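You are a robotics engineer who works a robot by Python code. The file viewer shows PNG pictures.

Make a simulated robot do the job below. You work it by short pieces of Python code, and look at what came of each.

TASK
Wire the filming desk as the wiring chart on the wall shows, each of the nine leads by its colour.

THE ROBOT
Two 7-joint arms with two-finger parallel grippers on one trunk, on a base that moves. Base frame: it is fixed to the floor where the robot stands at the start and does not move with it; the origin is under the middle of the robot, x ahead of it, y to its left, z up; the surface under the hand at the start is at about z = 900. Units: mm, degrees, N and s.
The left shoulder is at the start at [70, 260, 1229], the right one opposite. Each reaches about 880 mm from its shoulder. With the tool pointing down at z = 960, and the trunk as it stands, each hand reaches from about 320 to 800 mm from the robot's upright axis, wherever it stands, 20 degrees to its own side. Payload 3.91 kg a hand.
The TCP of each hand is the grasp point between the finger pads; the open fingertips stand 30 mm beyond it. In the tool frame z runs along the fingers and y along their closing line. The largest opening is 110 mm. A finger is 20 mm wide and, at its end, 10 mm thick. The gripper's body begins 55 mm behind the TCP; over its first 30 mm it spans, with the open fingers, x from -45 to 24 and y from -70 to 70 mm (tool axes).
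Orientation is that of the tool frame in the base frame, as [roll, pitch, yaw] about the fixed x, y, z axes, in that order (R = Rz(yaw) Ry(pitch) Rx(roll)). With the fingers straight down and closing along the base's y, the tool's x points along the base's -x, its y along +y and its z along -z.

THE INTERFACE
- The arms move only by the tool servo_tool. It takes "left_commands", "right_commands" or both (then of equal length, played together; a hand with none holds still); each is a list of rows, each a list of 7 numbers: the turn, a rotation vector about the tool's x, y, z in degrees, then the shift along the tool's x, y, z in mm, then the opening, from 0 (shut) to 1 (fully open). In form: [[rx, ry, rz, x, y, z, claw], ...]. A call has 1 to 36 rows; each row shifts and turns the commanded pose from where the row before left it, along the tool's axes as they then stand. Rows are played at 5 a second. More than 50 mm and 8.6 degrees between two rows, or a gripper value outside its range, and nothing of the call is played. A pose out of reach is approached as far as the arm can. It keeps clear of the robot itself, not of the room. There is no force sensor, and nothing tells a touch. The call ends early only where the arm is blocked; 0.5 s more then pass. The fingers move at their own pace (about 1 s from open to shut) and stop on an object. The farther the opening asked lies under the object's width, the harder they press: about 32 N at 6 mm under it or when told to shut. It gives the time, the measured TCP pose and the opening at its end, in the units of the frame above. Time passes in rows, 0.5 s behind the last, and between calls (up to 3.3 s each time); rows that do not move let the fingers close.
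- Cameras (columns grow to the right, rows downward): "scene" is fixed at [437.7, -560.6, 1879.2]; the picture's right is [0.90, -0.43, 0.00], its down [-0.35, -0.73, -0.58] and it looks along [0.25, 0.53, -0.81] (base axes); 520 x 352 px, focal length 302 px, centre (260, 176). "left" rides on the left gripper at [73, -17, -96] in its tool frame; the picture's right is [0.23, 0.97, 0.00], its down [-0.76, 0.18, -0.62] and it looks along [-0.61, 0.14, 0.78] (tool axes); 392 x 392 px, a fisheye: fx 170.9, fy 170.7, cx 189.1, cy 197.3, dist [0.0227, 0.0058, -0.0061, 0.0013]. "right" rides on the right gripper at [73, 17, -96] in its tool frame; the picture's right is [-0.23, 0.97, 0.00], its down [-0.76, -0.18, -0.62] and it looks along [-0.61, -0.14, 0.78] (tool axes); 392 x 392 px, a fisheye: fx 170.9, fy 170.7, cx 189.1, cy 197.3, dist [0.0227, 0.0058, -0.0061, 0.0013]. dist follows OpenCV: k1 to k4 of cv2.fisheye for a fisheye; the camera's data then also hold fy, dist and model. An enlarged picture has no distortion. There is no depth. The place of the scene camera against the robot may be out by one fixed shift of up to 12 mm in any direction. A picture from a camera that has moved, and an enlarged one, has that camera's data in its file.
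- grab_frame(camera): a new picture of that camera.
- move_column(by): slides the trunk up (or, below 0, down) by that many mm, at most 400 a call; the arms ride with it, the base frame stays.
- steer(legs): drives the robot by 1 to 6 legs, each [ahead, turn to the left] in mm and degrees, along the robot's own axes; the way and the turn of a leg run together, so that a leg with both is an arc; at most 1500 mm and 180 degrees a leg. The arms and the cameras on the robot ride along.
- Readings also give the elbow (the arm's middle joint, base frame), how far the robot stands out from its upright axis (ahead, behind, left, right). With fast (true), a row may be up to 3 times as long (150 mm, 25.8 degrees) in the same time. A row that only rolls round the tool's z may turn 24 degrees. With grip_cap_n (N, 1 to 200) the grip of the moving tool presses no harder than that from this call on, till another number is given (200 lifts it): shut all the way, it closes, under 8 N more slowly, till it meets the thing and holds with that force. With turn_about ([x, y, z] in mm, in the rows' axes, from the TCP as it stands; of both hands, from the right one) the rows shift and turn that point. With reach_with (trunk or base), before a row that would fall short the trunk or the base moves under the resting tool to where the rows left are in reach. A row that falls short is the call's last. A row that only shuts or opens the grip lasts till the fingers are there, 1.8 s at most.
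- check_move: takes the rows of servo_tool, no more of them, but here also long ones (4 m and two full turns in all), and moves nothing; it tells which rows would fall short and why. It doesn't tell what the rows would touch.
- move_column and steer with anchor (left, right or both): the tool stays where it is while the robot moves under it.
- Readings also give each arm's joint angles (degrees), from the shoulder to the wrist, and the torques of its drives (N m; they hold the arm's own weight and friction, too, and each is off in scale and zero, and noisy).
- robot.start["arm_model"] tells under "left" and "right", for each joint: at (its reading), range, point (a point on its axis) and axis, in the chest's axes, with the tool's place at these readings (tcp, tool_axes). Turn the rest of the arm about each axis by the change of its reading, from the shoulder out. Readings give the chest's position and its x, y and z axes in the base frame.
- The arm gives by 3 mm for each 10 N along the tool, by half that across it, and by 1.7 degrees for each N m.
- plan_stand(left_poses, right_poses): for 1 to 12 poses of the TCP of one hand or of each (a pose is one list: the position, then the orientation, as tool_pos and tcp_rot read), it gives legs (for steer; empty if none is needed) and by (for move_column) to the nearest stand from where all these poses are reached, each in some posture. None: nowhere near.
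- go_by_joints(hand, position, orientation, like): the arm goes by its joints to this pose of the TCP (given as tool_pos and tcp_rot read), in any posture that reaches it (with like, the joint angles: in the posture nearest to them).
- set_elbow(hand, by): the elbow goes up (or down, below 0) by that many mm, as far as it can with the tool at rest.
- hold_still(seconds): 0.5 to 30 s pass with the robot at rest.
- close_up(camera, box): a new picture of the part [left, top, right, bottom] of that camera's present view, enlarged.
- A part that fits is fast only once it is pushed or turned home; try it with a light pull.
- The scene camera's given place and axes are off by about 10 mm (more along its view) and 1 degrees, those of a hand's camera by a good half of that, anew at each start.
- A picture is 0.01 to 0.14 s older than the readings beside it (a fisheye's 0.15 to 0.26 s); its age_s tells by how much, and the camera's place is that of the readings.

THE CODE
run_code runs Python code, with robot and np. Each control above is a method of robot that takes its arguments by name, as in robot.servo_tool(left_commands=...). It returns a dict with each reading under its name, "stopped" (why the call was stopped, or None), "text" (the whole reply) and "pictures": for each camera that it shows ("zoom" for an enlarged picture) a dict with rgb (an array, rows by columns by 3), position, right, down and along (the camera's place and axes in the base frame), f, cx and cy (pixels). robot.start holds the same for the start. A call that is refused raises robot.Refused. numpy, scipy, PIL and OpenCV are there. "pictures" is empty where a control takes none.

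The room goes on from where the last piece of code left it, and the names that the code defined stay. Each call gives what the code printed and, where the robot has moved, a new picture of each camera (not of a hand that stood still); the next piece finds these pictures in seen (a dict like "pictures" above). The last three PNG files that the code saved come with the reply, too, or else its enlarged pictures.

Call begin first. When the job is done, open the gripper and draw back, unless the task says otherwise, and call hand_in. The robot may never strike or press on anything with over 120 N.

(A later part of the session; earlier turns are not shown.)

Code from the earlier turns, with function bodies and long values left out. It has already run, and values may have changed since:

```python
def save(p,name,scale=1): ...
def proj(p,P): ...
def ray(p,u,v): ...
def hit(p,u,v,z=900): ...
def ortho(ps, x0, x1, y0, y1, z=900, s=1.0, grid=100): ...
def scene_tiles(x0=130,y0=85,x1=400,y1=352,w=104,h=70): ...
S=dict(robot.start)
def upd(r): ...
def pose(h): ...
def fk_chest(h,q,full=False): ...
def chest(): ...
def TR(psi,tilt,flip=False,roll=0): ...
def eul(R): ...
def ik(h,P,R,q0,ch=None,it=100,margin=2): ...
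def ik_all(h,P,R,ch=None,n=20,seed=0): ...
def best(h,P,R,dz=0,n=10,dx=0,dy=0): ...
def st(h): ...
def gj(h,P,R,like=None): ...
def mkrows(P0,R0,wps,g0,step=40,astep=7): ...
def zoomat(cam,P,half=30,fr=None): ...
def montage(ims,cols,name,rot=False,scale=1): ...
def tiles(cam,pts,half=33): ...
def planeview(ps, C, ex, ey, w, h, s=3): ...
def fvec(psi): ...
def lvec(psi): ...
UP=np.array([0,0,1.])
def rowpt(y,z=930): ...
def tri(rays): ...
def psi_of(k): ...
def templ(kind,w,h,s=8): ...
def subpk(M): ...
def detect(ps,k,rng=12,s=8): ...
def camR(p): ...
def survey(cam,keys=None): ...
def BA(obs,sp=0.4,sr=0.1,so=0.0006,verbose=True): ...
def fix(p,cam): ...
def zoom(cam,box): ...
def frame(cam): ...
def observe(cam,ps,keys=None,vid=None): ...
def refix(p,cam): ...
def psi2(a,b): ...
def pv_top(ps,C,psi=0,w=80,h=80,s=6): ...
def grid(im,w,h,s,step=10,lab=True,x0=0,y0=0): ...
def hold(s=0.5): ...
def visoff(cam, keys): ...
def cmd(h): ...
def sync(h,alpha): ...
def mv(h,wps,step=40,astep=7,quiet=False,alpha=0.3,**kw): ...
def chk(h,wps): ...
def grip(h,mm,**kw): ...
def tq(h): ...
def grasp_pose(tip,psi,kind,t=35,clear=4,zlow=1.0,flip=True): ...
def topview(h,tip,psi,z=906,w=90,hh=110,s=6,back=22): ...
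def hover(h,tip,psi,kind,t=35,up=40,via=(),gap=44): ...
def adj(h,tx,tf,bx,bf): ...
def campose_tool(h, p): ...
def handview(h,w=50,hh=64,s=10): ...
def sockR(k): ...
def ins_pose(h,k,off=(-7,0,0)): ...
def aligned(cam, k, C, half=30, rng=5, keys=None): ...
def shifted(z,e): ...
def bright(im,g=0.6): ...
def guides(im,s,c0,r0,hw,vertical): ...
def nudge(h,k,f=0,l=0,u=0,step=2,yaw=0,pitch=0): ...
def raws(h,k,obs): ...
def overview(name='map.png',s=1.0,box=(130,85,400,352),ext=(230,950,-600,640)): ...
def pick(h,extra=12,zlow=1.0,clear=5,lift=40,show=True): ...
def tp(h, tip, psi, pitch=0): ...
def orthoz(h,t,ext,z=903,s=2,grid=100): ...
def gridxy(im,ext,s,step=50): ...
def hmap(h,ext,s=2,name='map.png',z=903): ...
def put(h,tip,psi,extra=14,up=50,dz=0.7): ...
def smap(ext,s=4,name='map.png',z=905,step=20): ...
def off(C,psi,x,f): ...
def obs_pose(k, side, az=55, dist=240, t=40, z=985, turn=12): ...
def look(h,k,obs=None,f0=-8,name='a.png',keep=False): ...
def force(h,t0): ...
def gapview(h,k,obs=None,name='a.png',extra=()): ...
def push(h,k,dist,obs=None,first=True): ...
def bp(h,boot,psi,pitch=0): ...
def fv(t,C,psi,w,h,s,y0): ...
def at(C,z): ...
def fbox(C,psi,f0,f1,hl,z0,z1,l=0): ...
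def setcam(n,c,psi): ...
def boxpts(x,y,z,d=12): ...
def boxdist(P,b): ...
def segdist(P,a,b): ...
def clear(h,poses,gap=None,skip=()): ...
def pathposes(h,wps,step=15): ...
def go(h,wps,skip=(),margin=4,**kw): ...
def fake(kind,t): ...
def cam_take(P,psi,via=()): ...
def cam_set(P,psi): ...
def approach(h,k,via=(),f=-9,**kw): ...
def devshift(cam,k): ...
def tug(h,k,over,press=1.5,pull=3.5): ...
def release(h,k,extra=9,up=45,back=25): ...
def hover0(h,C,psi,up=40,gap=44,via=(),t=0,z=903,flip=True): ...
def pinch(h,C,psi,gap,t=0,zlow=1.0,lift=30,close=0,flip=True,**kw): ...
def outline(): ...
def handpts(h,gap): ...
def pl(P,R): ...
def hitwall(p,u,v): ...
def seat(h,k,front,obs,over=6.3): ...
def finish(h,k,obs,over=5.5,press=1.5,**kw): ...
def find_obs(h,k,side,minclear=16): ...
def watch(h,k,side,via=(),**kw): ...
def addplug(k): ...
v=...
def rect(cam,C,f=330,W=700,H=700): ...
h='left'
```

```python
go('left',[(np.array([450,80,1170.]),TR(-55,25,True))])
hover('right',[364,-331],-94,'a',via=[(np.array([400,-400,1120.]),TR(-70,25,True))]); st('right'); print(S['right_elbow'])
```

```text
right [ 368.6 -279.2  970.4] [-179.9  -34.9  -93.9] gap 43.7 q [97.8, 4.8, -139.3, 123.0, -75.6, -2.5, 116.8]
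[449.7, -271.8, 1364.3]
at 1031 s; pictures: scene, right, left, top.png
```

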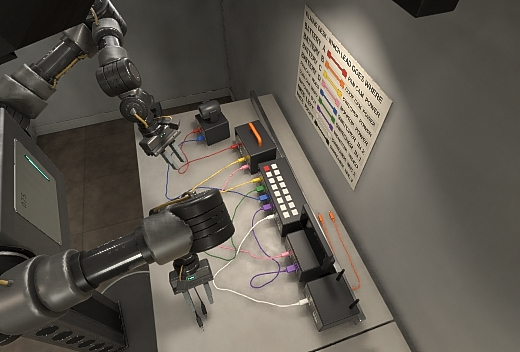

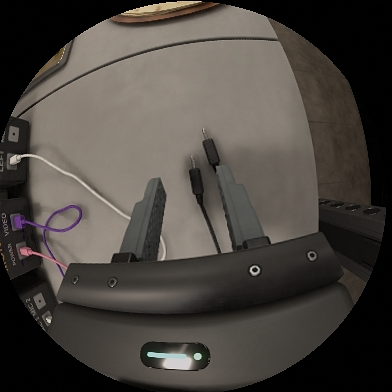

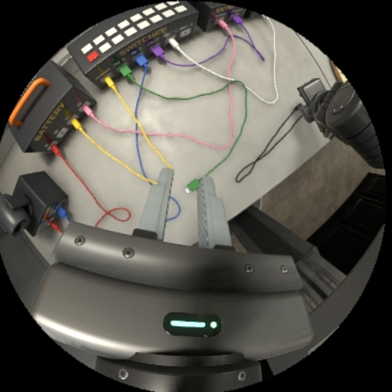

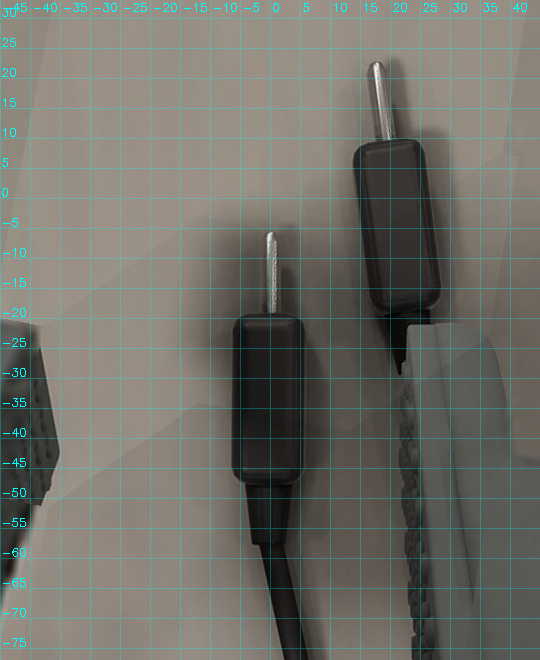

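```python
h='right'
adj(h,0.0,-5.6,-0.6,-57.5)
pick(h,extra=7.5,clear=6,show=False,lift=60)
go(h,[bp(h,[420,-370,1010],-65),bp(h,[500,-440,1005],-25)],step=22)
approach(h,'R',via=[bp(h,[540,-450,975],-9)])
watch('left','R',1,via=[(np.array([500,-80,1160.]),TR(-50,35,True))])
o=look('right','R','left')
```

```text
picked; err at grasp [ 1.22 -1.93 -0.51] gap 11.1
watch from [ 578.26 -182.34  980.  ] [180.0, -54.999999999999986, -56.584899424778854]
right det shift [-1.5   0.7  -0.38] scores 0.77 0.97 cam at [-42. -14. 141.] 
left det shift [-1.33  0.03 -1.04] scores 0.94 0.98 cam at [-120.  303.  163.] u_true=u_seen+0.54*l
at 1047 s; pictures: scene, right, left, a.png
```

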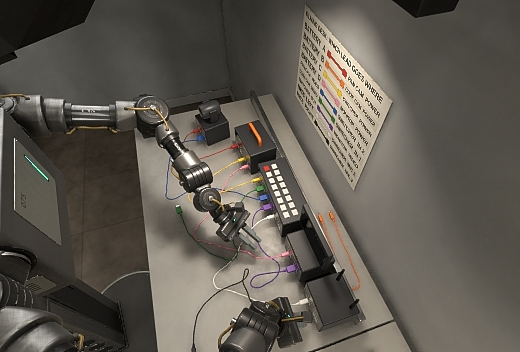

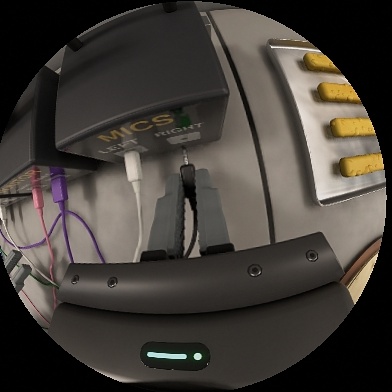

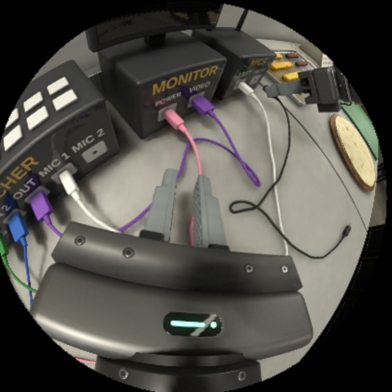

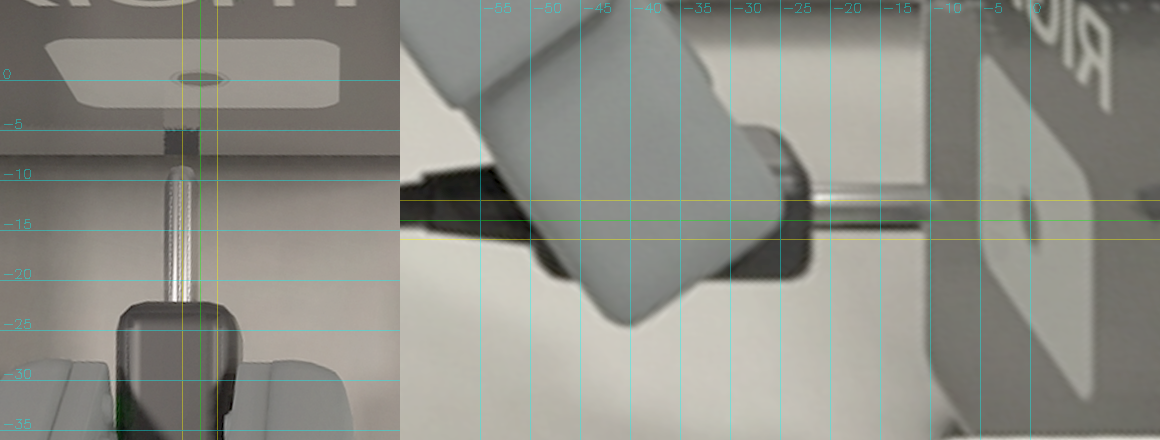

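```python
nudge('right','R',f=5,l=-1.6,u=-2.0)
o=look('right','R','left')
```

```text
right det shift [-1.52  1.86 -0.19] scores 0.73 0.95 cam at [-38. -17. 137.] 
left det shift [-1.23  0.12 -1.14] scores 0.93 0.96 cam at [-120.  303.  163.] u_true=u_seen+0.54*l
at 1048 s; pictures: scene, right, a.png
```

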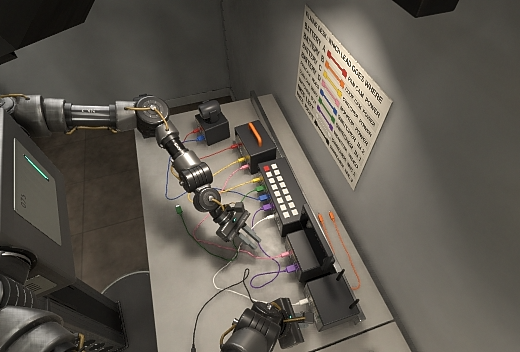

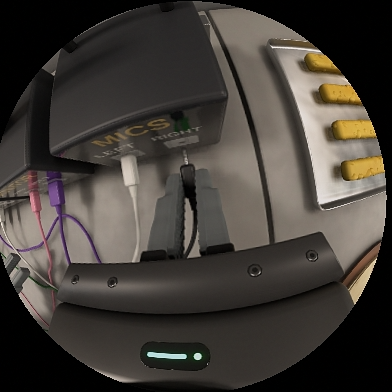

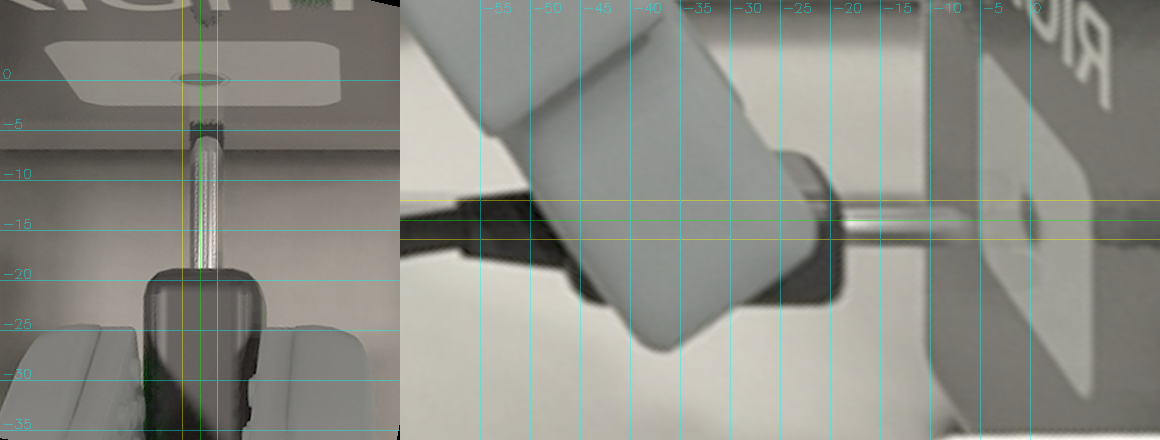

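```python
nudge('right','R',f=2.5,l=0.7,u=0.9)
o=look('right','R','left')
```

```text
right raw shift [-1.6   1.74 -0.21] scores 0.43 0.52 cam at [-35. -16. 139.] 
left det shift [-1.24  0.12 -1.14] scores 0.87 0.93 cam at [-120.  303.  163.] u_true=u_seen+0.54*l
at 1050 s; pictures: scene, a.png
```

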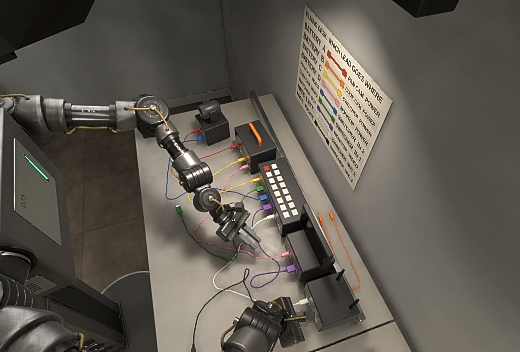

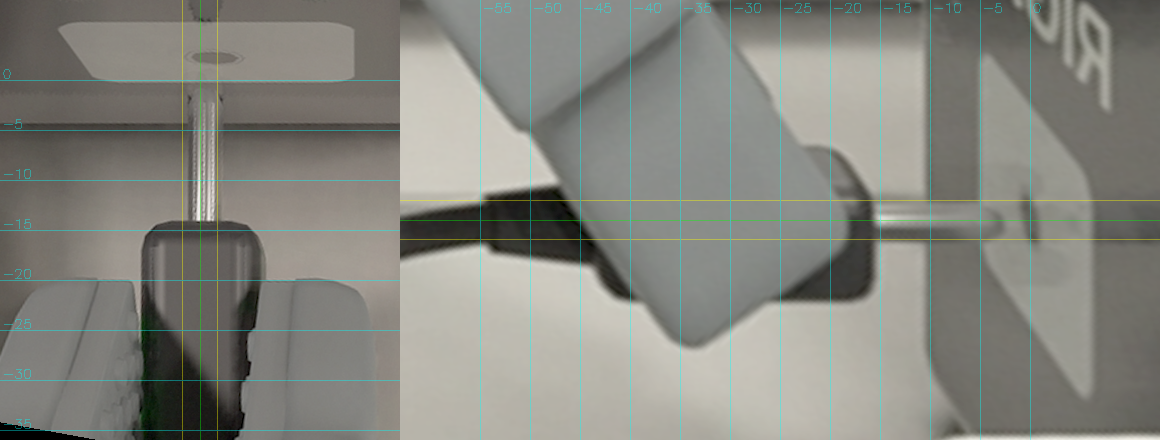

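```python
nudge('right','R',l=-0.6,u=-0.1)
a=push('right','R',10,'left'); montage(a,len(a),'a.png')
```

```text
lag [ 0.53  1.36 -0.96] force [ 2.33 -0.71  0.97]
at 1052 s; pictures: scene, right, a.png
```

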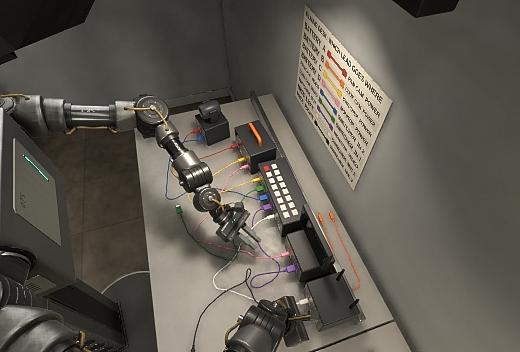

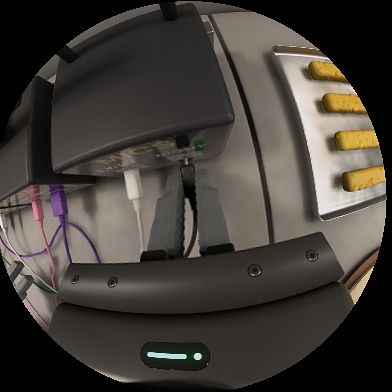

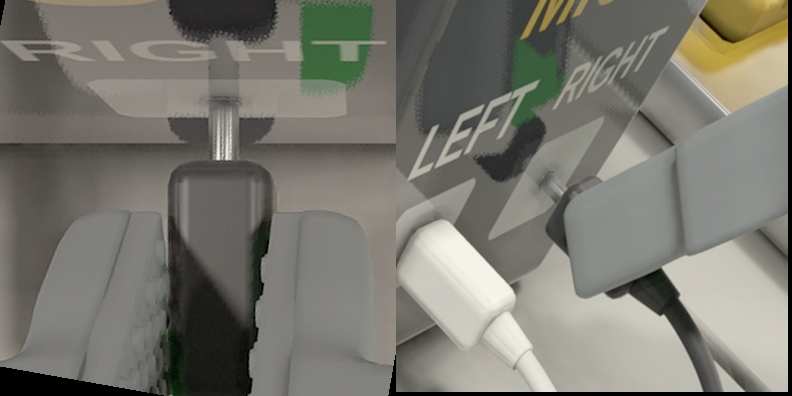

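```python
a=push('right','R',9.7,'left',False); b=push('right','R',3,'left',False); montage(a+b,len(a+b),'a.png')
```

```text
lag [-3.51  0.7  -1.06] force [ 3.62 -0.68  4.47]
lag [-3.52 -0.37 -0.86] force [ 4.15 -1.3   6.22]
at 1056 s; pictures: scene, right, a.png
```

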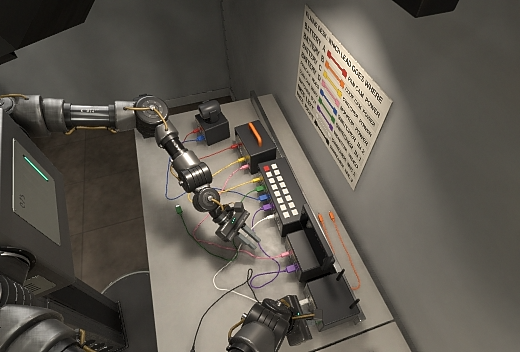

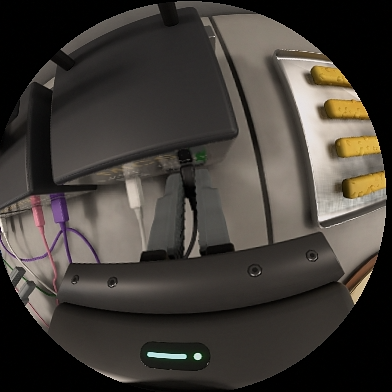

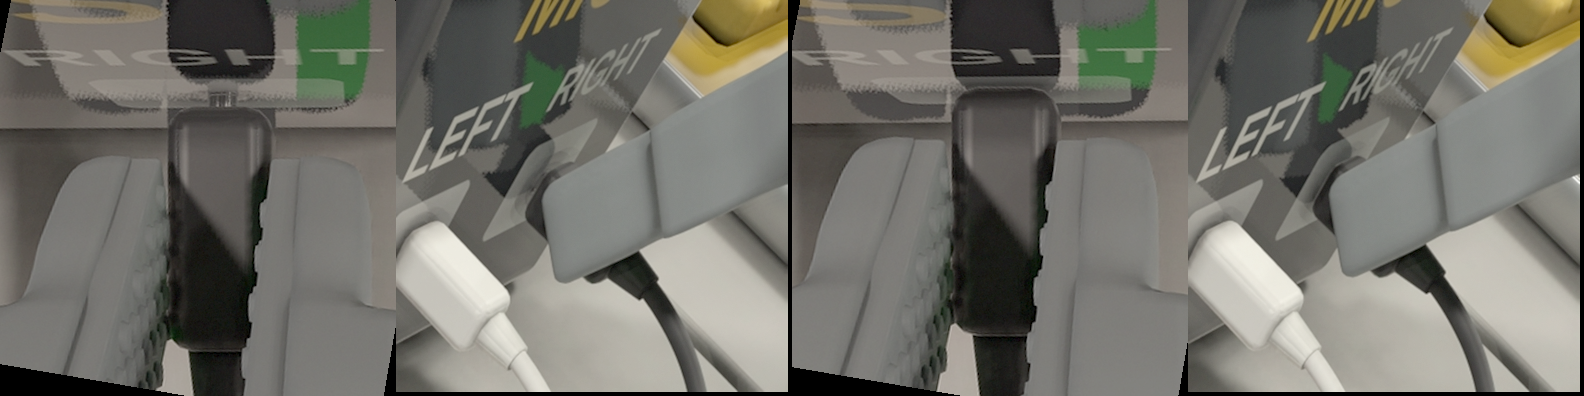

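```python
finish('right','R','left',over=5.3,press=1.5,extra=9); addplug('R')
```

```text
right at [ 617.9 -461.9  963.5] err [-5.02  0.38 -0.86] rot err [ 0.09  0.62 -0.01] gap 11.0
right at [ 616.4 -461.9  962.7] err [ 3.67 -1.15 -1.66] rot err [-0.04 -0.27 -0.21] gap 11.0
press [ 6.85 -0.18  3.98] pull [-3.48  2.09 -1.89]
near [(9.6, 'finger', 'mic', 0), (23.3, 'finger', 'plug_L', 0)]
at 1063 s; pictures: scene, right, a.png
```

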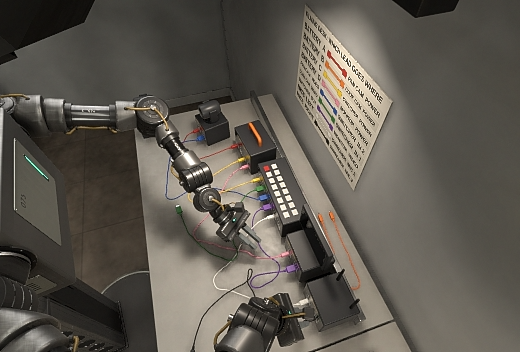

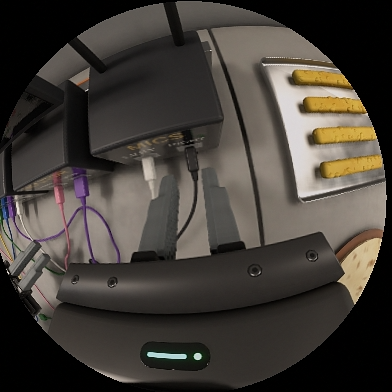

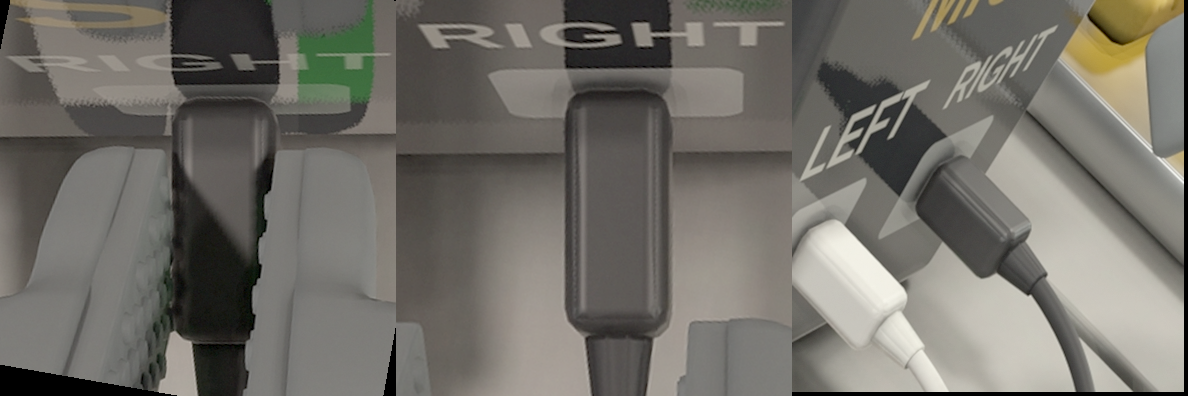

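```python
P,R=cmd('left'); go('left',[(P+UP*80,R),(np.array([480,60,1170.]),TR(-50,30,True))])
P,R=cmd('right'); go('right',[(P+UP*70-fvec(0)*40,R),(np.array([400,-330,1120.]),TR(-50,20,True),40/110)]); hold()
hmap('right',(240,700,-520,-100),2.2)
```

```text
at 1069 s; pictures: scene, right, left, map.png
```

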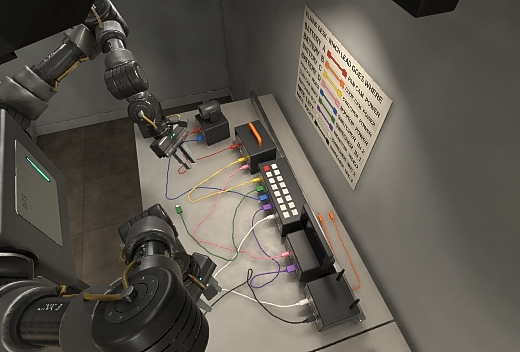

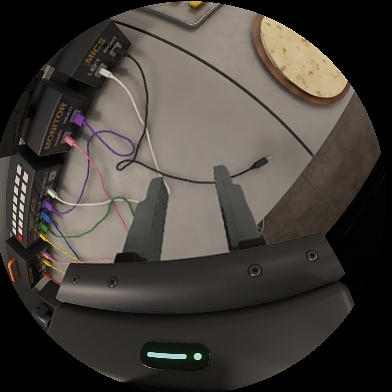

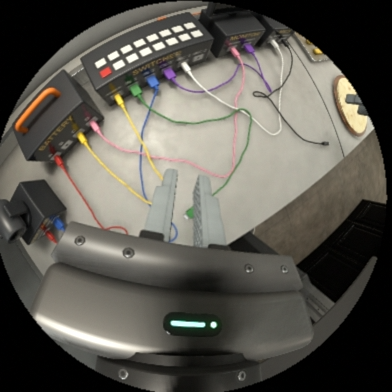

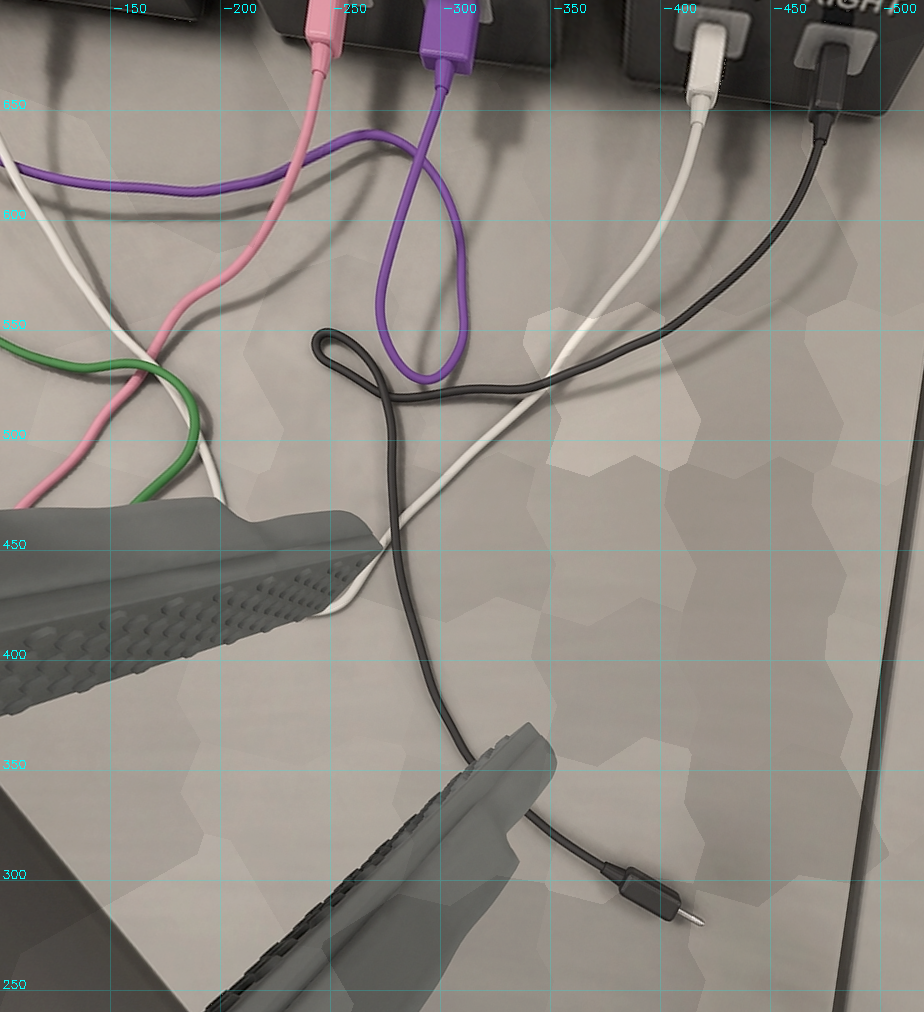

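```python
hover('right',[281,-420],-117.5,'a',via=[(np.array([350,-360,1060.]),TR(-95,28,True))]); st('right')
```

```text
right [ 306.6 -371.2  972.4] [ 179.6  -34.8 -117.4] gap 43.7 q [99.5, 23.3, -143.6, 130.7, -72.7, -2.1, 127.2]
at 1072 s; pictures: scene, right, top.png
```

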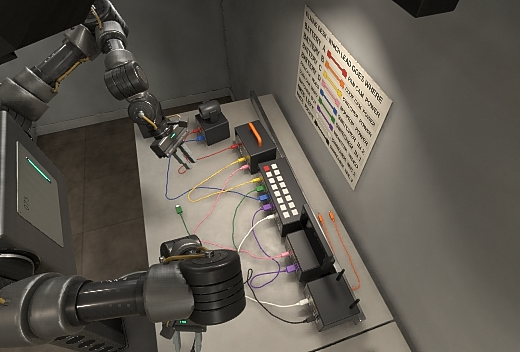

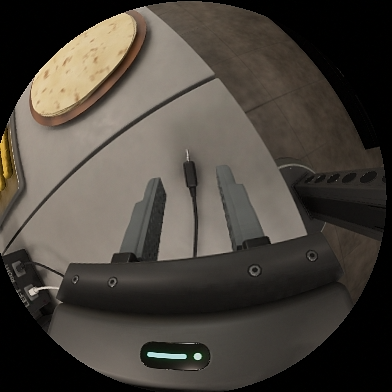

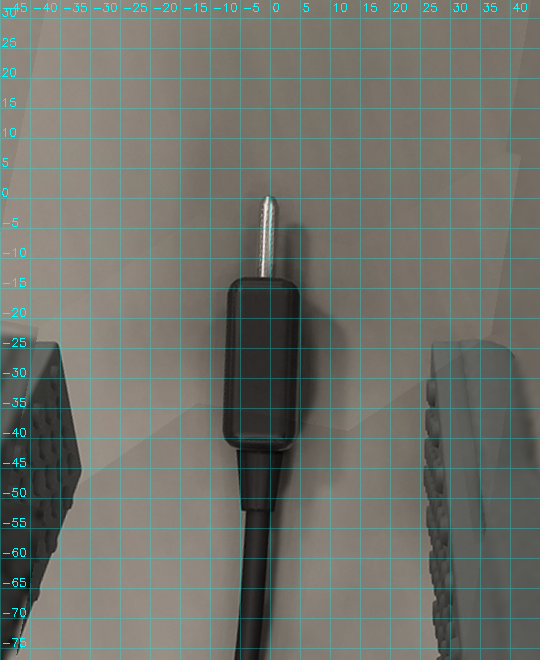

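```python
h='right'
adj(h,-0.3,0.3,-2.1,-52)
pick(h,extra=12,clear=6,show=False,lift=60)
go(h,[bp(h,[330,-320,1040],-100),bp(h,[370,-170,1110],-45),bp(h,[460,-140,1060],-10)],step=22)
approach(h,'sM2',via=[bp(h,[560,-148,985],-8)])
watch('left','sM2',1)
o=look('right','sM2','left')
```

```text
picked; err at grasp [ 0.44  0.08 -0.51] gap 10.8
right hand would fall short: row 3, 4, 5 (row 3: joint 3, 4 at its end (1 is at the shoulder); short by 19.0 mm and 6.0 degrees; another posture of the arm reaches the last pose; with reach_with the robot looks for a place from which the rows are in reach)
Traceback (most recent call last):
  File "code192", line 4, in <module>
    go(h,[bp(h,[330,-320,1040],-100),bp(h,[370,-170,1110],-45),bp(h,[460,-140,1060],-10)],step=22)
    ~~^^^^^^^^^^^^^^^^^^^^^^^^^^^^^^^^^^^^^^^^^^^^^^^^^^^^^^^^^^^^^^^^^^^^^^^^^^^^^^^^^^^^^^^^^^^^
  File "code72", line 44, in go
    if 'every row is in reach' not in c: print(c); raise RuntimeError('not in reach')
                                                   ^^^^^^^^^^^^^^^^^^^^^^^^^^^^^^^^^^
RuntimeError: not in reach
at 1078 s; pictures: scene, right
```

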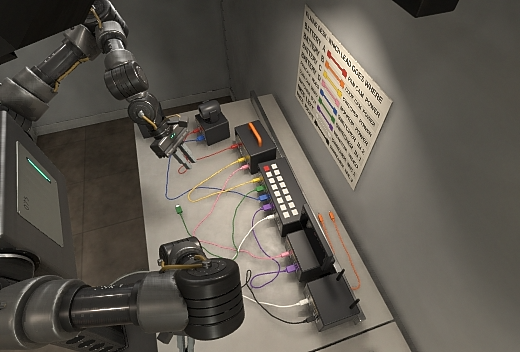

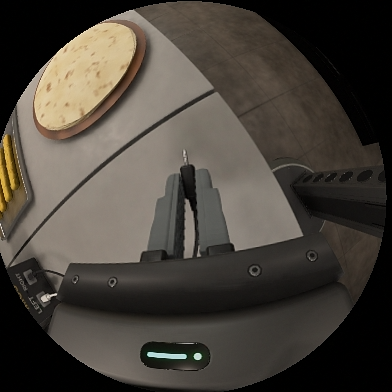

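```python
h='right'
go(h,[bp(h,[380,-330,1010],-95),bp(h,[440,-190,1040],-45),bp(h,[480,-120,1040],-10)],step=22)
approach(h,'sM2',via=[bp(h,[560,-148,985],-8)])
watch('left','sM2',1)
o=look('right','sM2','left')
```

```text
watch from [619.72 117.11 980.  ] [180.0, -55.0, -56.196239091515125]
left at [624.3 120.  979.7] err [ 4.58  2.89 -0.3 ] rot err [ 0.21 -0.14  0.22] gap 16.6
right det shift [-0.84  0.72 -0.17] scores 0.94 0.97 cam at [-44. -17. 142.] 
left det shift [-0.59  0.46 -1.26] scores 0.51 0.97 cam at [-118.  306.  166.] u_true=u_seen+0.54*l
at 1089 s; pictures: scene, right, left, a.png
```

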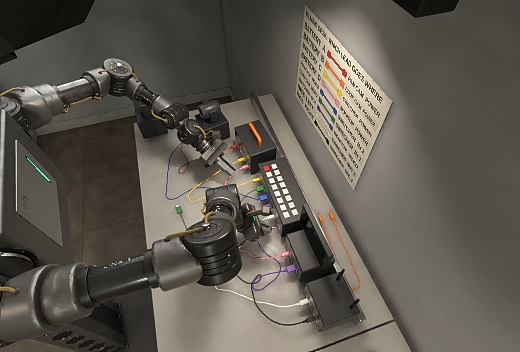

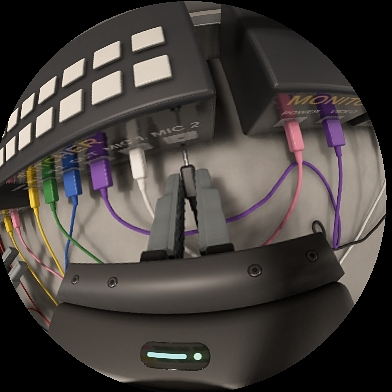

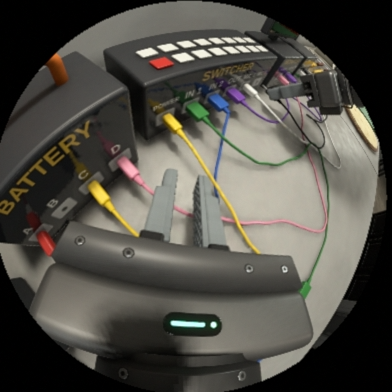

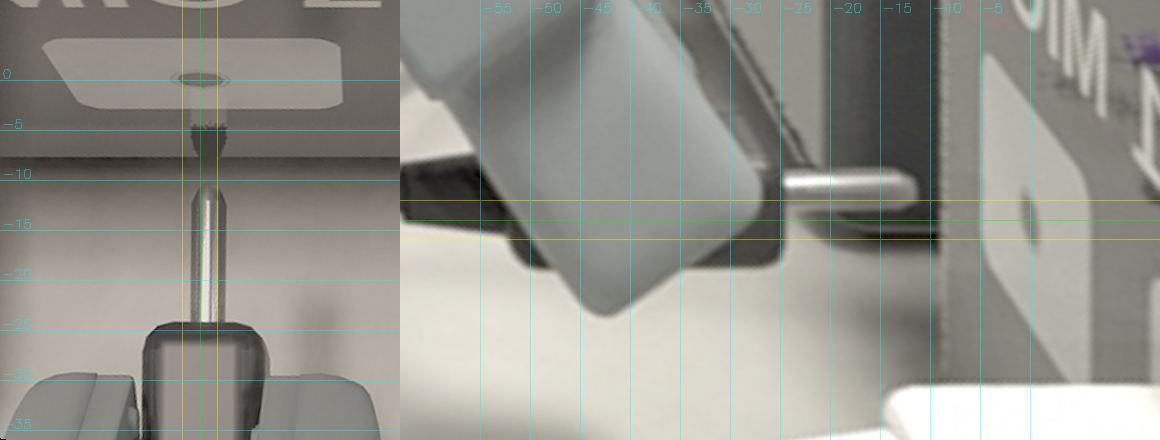

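```python
nudge('right','sM2',f=7,l=1.3,u=-2.0)
o=look('right','sM2','left')
```

```text
right det shift [-0.76 -1.47 -0.34] scores 0.92 0.93 cam at [-37. -13. 141.] 
left det shift [-0.67  0.33 -1.08] scores 0.36 0.92 cam at [-118.  306.  166.] u_true=u_seen+0.54*l
at 1091 s; pictures: scene, right, a.png
```

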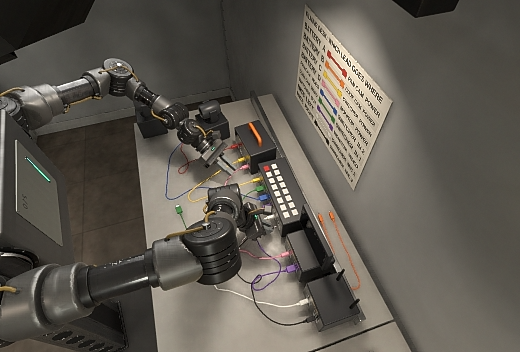

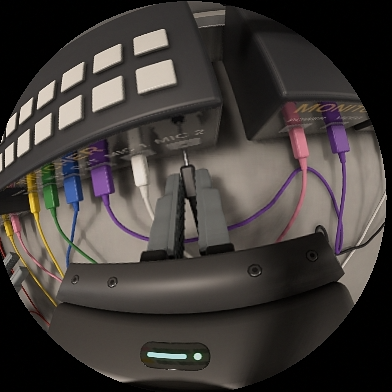

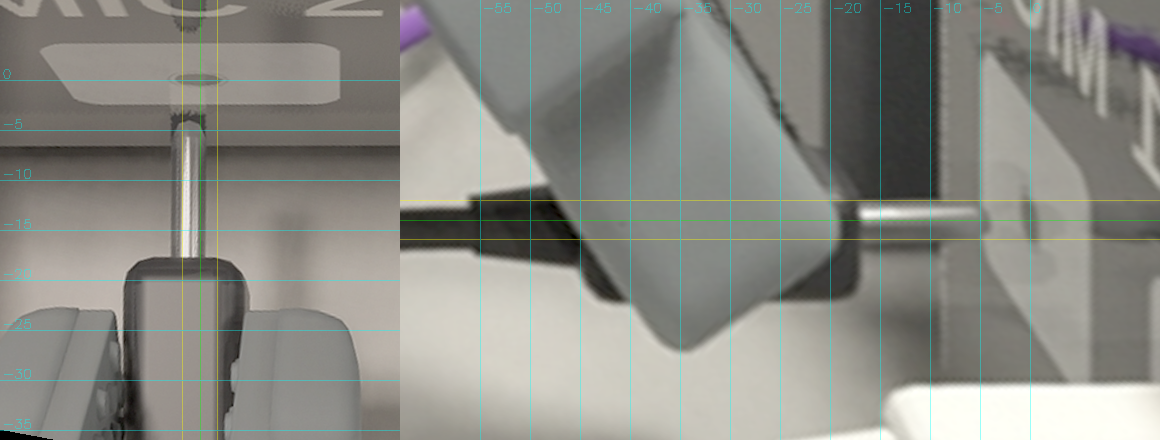

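```python
nudge('right','sM2',l=-0.7,u=0)
a=push('right','sM2',11,'left'); montage(a,len(a),'a.png')
```

```text
lag [-3.55 -0.28  0.13] force [ 2.34  0.98 -0.02]
at 1094 s; pictures: scene, right, a.png
```

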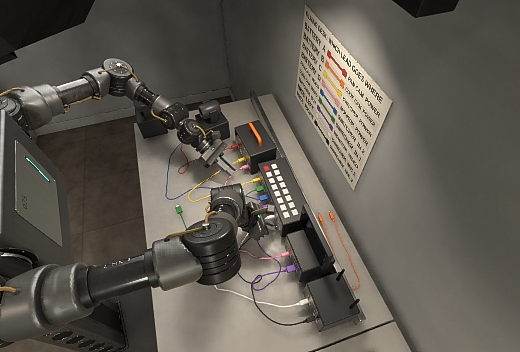

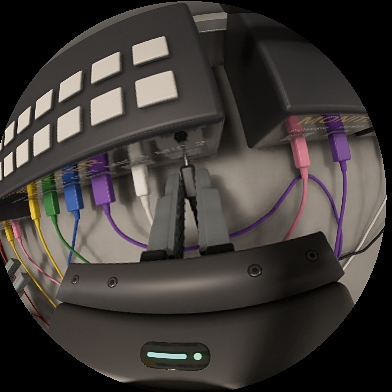

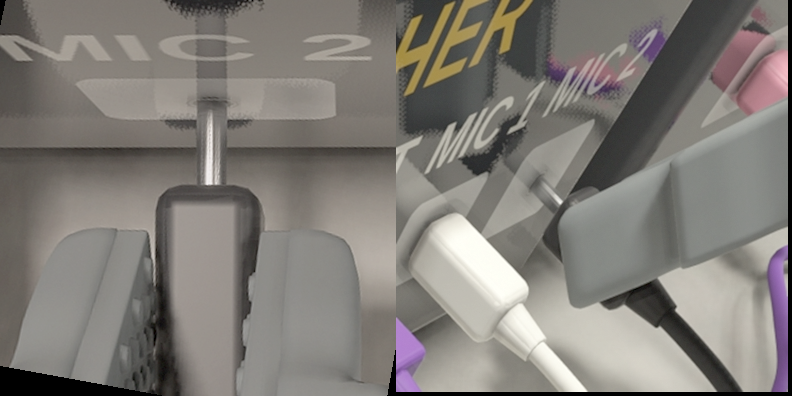

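```python
a=push('right','sM2',9.5,'left',False); b=push('right','sM2',3,'left',False); montage(a+b,len(a+b),'a.png')
```

```text
right at [ 657.2 -158.9  963.3] err [-5.46  1.59  0.33] rot err [-0.01  0.75 -0.37] gap 10.8
lag [-5.63  0.79  0.23] force [8.7  1.35 2.67]
right at [ 659.1 -159.7  963.6] err [-6.52  1.21  0.63] rot err [-0.02  0.65 -0.37] gap 10.8
lag [-6.63  0.27  0.53] force [7.26 2.05 2.64]
at 1097 s; pictures: scene, right, a.png
```

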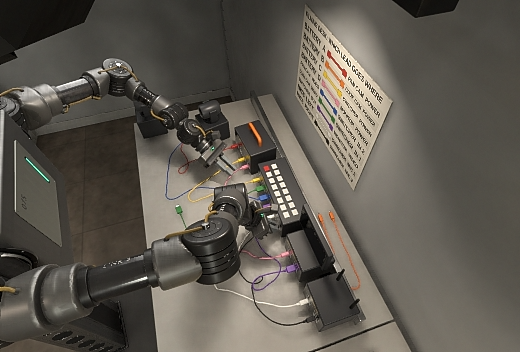

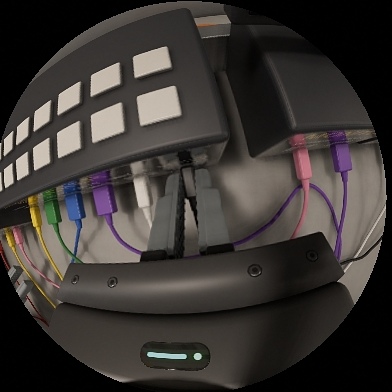

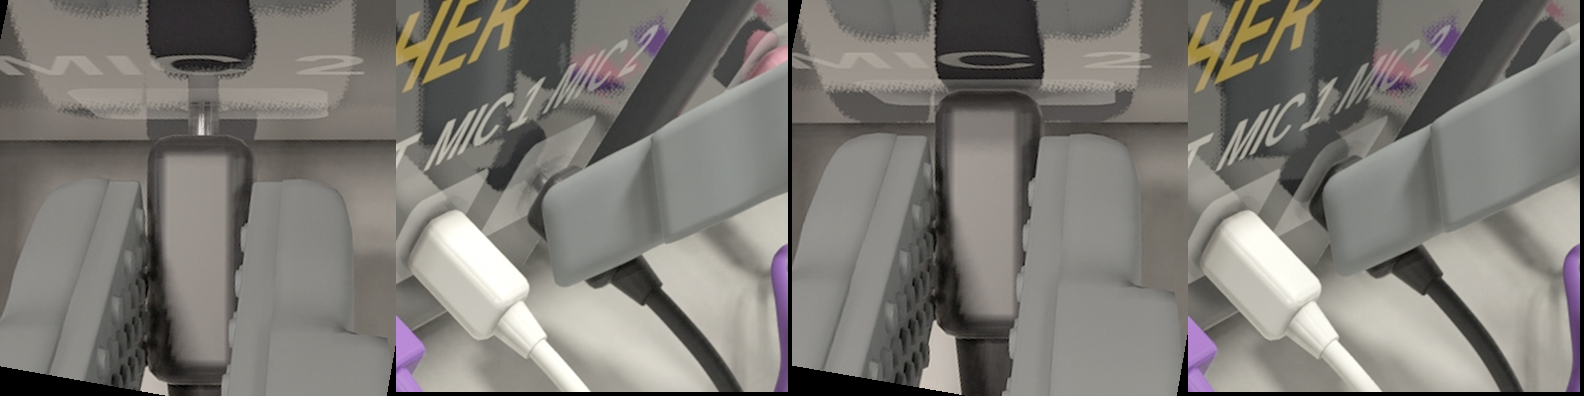

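```python
finish('right','sM2','left',over=5.7,press=2,extra=9); addplug('sM2')
```

```text
right at [ 659.2 -159.8  963.7] err [-8.4   1.4   0.73] rot err [ 0.01  0.85 -0.17] gap 10.8
right at [ 661.4 -160.5  962.1] err [ 4.88 -0.9  -0.87] rot err [ 0.11 -0.18 -0.3 ] gap 10.8
press [11.14  1.17  4.2 ] pull [-5.4   0.55 -0.06]
near [(9.4, 'finger', 'sw', 0), (14.3, 'finger', 'plug_sM1', 0)]
at 1105 s; pictures: scene, right, a.png
```

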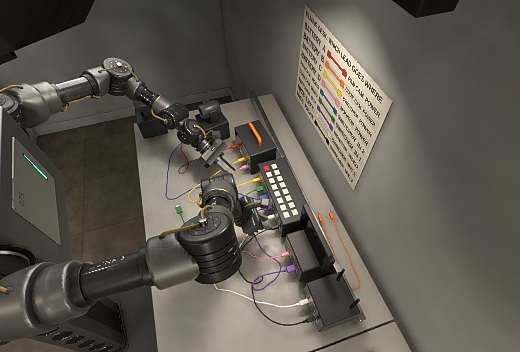

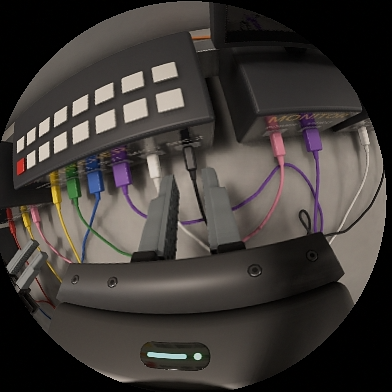

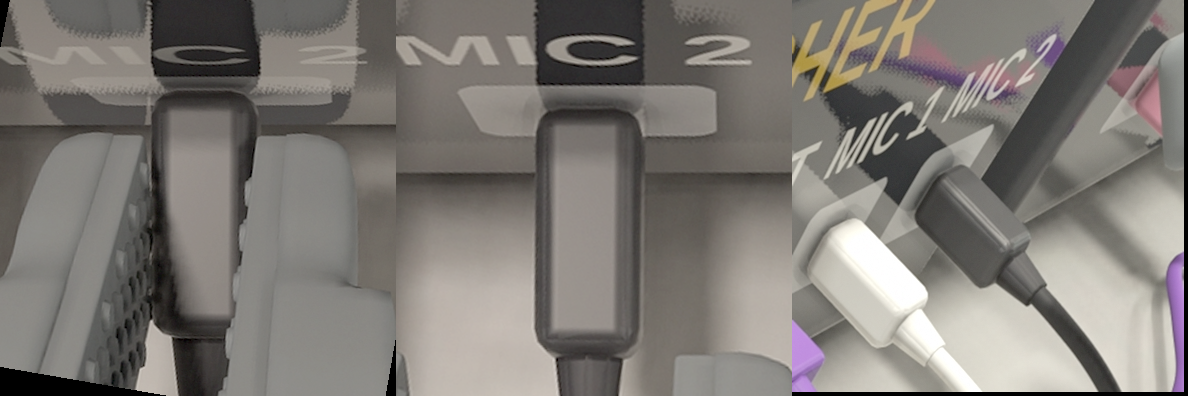

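```python
P,R=cmd('left'); go('left',[(P+UP*80-fvec(0)*20,R),(np.array([480,200,1200.]),TR(-40,25,True))])
P,R=cmd('right'); go('right',[(P+UP*70-fvec(0)*40,R),(np.array([500,-300,1200.]),TR(-8,25,True))]); hold()
print(hold()['text'])
for j in robot.start['arm_model']['left'].items(): print(j)
for t in (0,15,30):
    R=TR(-97,t,True); Pg=np.array([857,-186,901+10*np.sin(np.radians(t))])-R[:,2]*30
    ps=[pl(Pg,R),pl(Pg+UP*200,R)]
    print(t,robot.plan_stand(left_poses=ps)['text'])
    R=TR(83,t,True); Pg=np.array([857,-186,901+10*np.sin(np.radians(t))])-R[:,2]*30
    ps=[pl(Pg,R),pl(Pg+UP*200,R)]
    print(t,'R',robot.plan_stand(right_poses=ps)['text'])
```

```text
time: 1111.3
left_tool_pos: [479.8, 201.2, 1200.6]
left_tcp_rot: [-179.9, -25.0, -40.3]
left_finger_gap: 16.6
left_joint angles: [116.3, 43.9, -101.1, 129.9, -66.3, 0.8, -41.9]
left_joint torques: [19.21, -0.43, 8.6, -3.74, 0.4, -0.42, 0.01]
left_elbow: [336.2, 502.9, 1459.9]
right_tool_pos: [500.4, -300.5, 1198.7]
right_tcp_rot: [-180.0, -25.0, -8.1]
right_finger_gap: 20.9
right_joint angles: [128.6, 42.4, -119.8, 129.4, -71.2, -5.1, 0.9]
right_joint torques: [21.33, -3.38, 4.36, -2.08, 0.02, -0.5, -0.03]
right_elbow: [313.5, -496.0, 1505.1]
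trunk travel left (down, up): [-841.0, 99.0]
robot x, y, heading: [0.8, -1.1, -0.1]
stands out: [540.0, 284.0, 571.0, 574.0]
chest position: [0.4, 0.0, 1331.0]
chest axes: [[1.0, 0.0, -0.0002], [0.0, 1.0, 0.0], [0.0002, 0.0, 1.0]]
('at', [135.22, 24.27, -86.21, 123.52, -83.65, 46.51, -166.49])
('range', [[-66.0, 170.0], [-23.0, 147.0], [-147.0, 147.0], [2.0, 144.0], [-84.0, 84.0], [-115.0, 115.0], [-172.0, 172.0]])
('point', [[69.8, 187.8, 0.1], [69.8, 260.1, 0.1], [142.7, 306.8, 73.5], [320.3, 387.5, 255.4], [305.6, 153.9, 260.4], [360.3, 140.8, 207.0], [360.3, 140.7, 152.0]])
('axis', [[0.0, -1.0, 0.0], [-0.7099, 0.0, 0.7043], [-0.6421, -0.411, -0.6471], [0.7275, -0.0603, -0.6835], [-0.6689, 0.1596, -0.726], [0.2324, 0.9726, -0.0003], [-0.0007, 0.0005, 1.0]])
('slides', [False, False, False, False, False, False, False])
('tcp', [360.4, 140.7, 17.0])
('tool_axes', [[-1.0, -0.0013, -0.0007], [-0.0013, 1.0, -0.0005], [0.0007, -0.0005, -1.0]])
0 legs: [[0.0, -18.4], [237.2, 0.0], [0.0, -11.6]]
by: -100.0
0 R legs: [[225.0, 0.0], [0.0, 15.0]]
by: 0.0
15 legs: [[0.0, -18.4], [237.2, 0.0], [0.0, -11.6]]
by: 0.0
15 R legs: [[225.0, 0.0], [0.0, 15.0]]
by: 0.0
30 legs: [[0.0, -18.4], [237.2, 0.0], [0.0, -11.6]]
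by: 0.0
30 R legs: [[225.0, 0.0], [0.0, 15.0]]
by: 0.0
at 1111 s; pictures: scene, right, left
```

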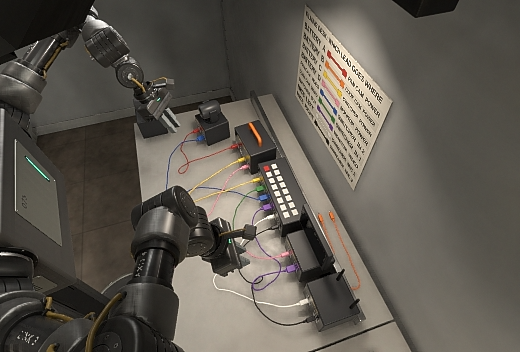

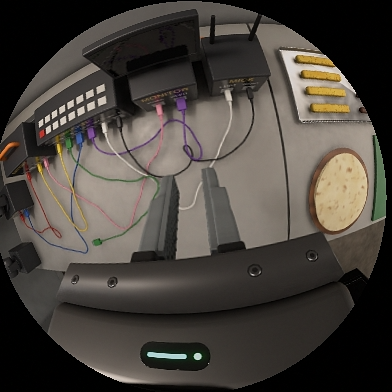

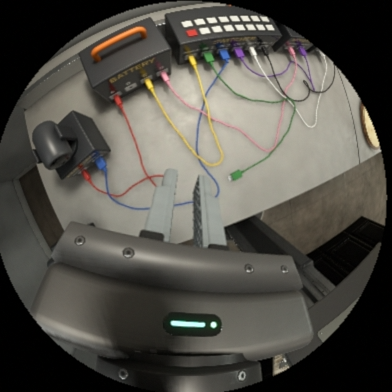

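```python
w=[(np.array([380,-560,1170.]),TR(0,20,True)),(np.array([130,-640,1080.]),TR(30,25,True)),(np.array([110,-630,950.]),TR(50,35,True))]
print(chk('right',w))
go('right',w); hold(); st('right'); print(S['right_elbow'])
v=rect('right',[400,-100,400],330,900,800); save(bright(v['rgb'],0.45),'b.png')
```

```text
right hand would fall short: row 2, 3, 4, 5 (row 2: joint 3, 5 at its end (1 is at the shoulder); short by 52.0 mm and 2.0 degrees; another posture of the arm reaches the last pose; with reach_with the robot looks for a place from which the rows are in reach)
right hand would fall short: row 2, 3, 4, 5 (row 2: joint 3, 5 at its end (1 is at the shoulder); short by 52.0 mm and 2.0 degrees; another posture of the arm reaches the last pose; with reach_with the robot looks for a place from which the rows are in reach)
Traceback (most recent call last):
  File "code199", line 3, in <module>
    go('right',w); hold(); st('right'); print(S['right_elbow'])
    ~~^^^^^^^^^^^
  File "code72", line 44, in go
    if 'every row is in reach' not in c: print(c); raise RuntimeError('not in reach')
                                                   ^^^^^^^^^^^^^^^^^^^^^^^^^^^^^^^^^^
RuntimeError: not in reach
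at 1111 s; pictures: scene
```

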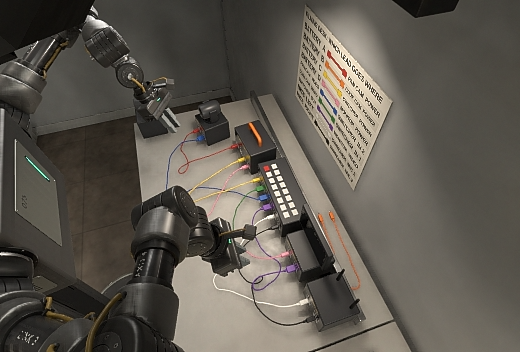

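```python
cands=[[(np.array([400,-480,1060.]),TR(10,15,True)),(np.array([250,-600,1000.]),TR(40,15,True)),(np.array([100,-620,990.]),TR(60,20,True)),(np.array([90,-600,900.]),TR(60,25,True))],
[(np.array([400,-480,1060.]),TR(10,15,True)),(np.array([250,-560,1000.]),TR(40,15,True)),(np.array([130,-560,990.]),TR(60,20,True)),(np.array([120,-560,880.]),TR(60,25,True))]]
for w in cands: print(chk('right',w))
```

```text
every row is in reach
every row is in reach
at 1111 s; pictures: scene
```

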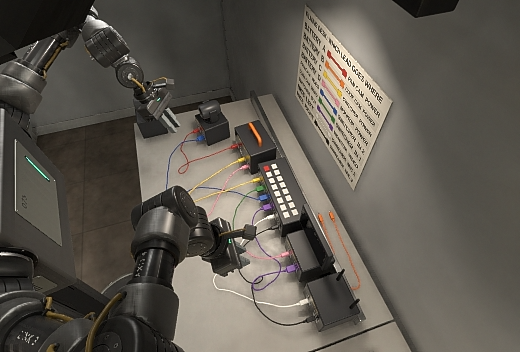

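```python
go('right',cands[0],step=30); hold(); st('right'); print(S['right_elbow'])
v=rect('right',[350,-200,300],330,900,800); save(bright(v['rgb'],0.45),'b.png')
```

```text
right [  88.7 -598.9  898.5] [-179.9  -25.1   60.1] gap 20.9 q [85.6, 119.8, -133.1, 100.6, -40.0, 19.4, -172.2]
[-101.3, -597.1, 1318.0]
at 1118 s; pictures: scene, right, b.png
```

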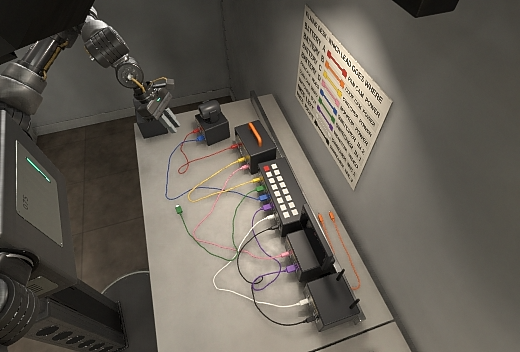

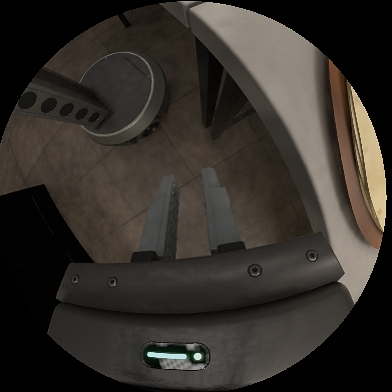

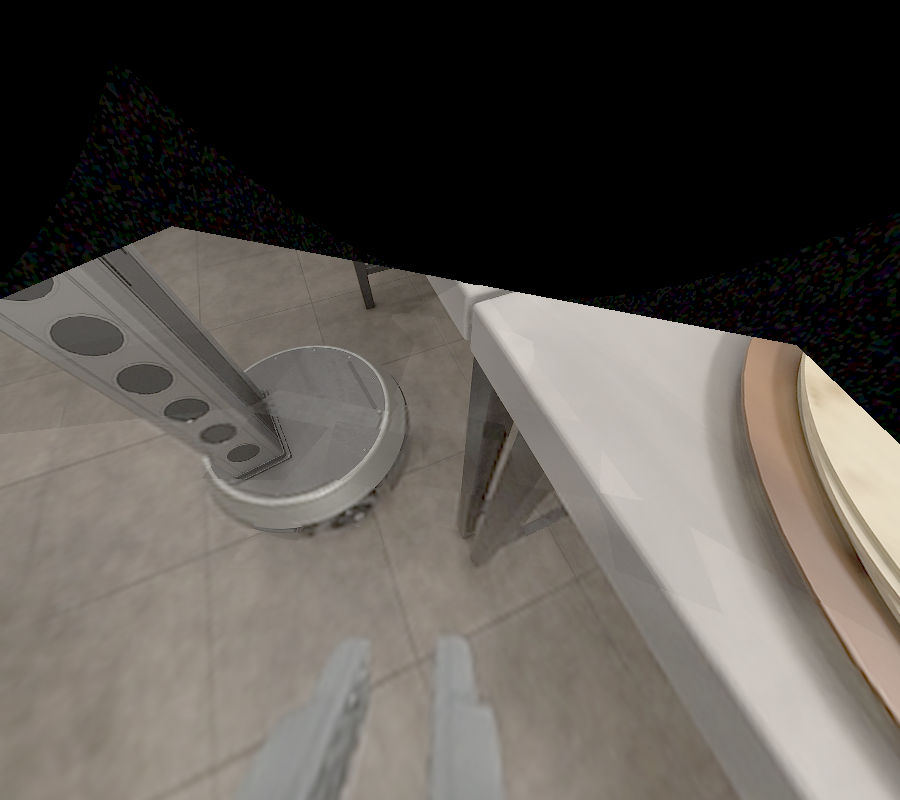

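```python
def onz(v,u,w,z=0):
    d=v['along']*v['f']+v['right']*(u-v['cx'])+v['down']*(w-v['cy']); return v['position']+d*(z-v['position'][2])/d[2]
for p in [(460,533),(468,538),(475,566),(370,308)]: print(p,onz(v,*p).round())
go('right',cands[0][-2::-1]+[(np.array([480,-400,1200.]),TR(0,25,True))],step=30); st('right')
```

```text
(460, 533) [ 236. -441.    0.]
(468, 538) [ 249. -465.    0.]
(475, 566) [ 226. -535.    0.]
(370, 308) [397. 550.   0.]
right [ 481.3 -399.7 1199.9] [179.8 -24.8  -0.1] gap 20.9 q [123.2, 64.8, -107.9, 127.1, -79.7, -3.4, -28.4]
at 1123 s; pictures: scene, right
```

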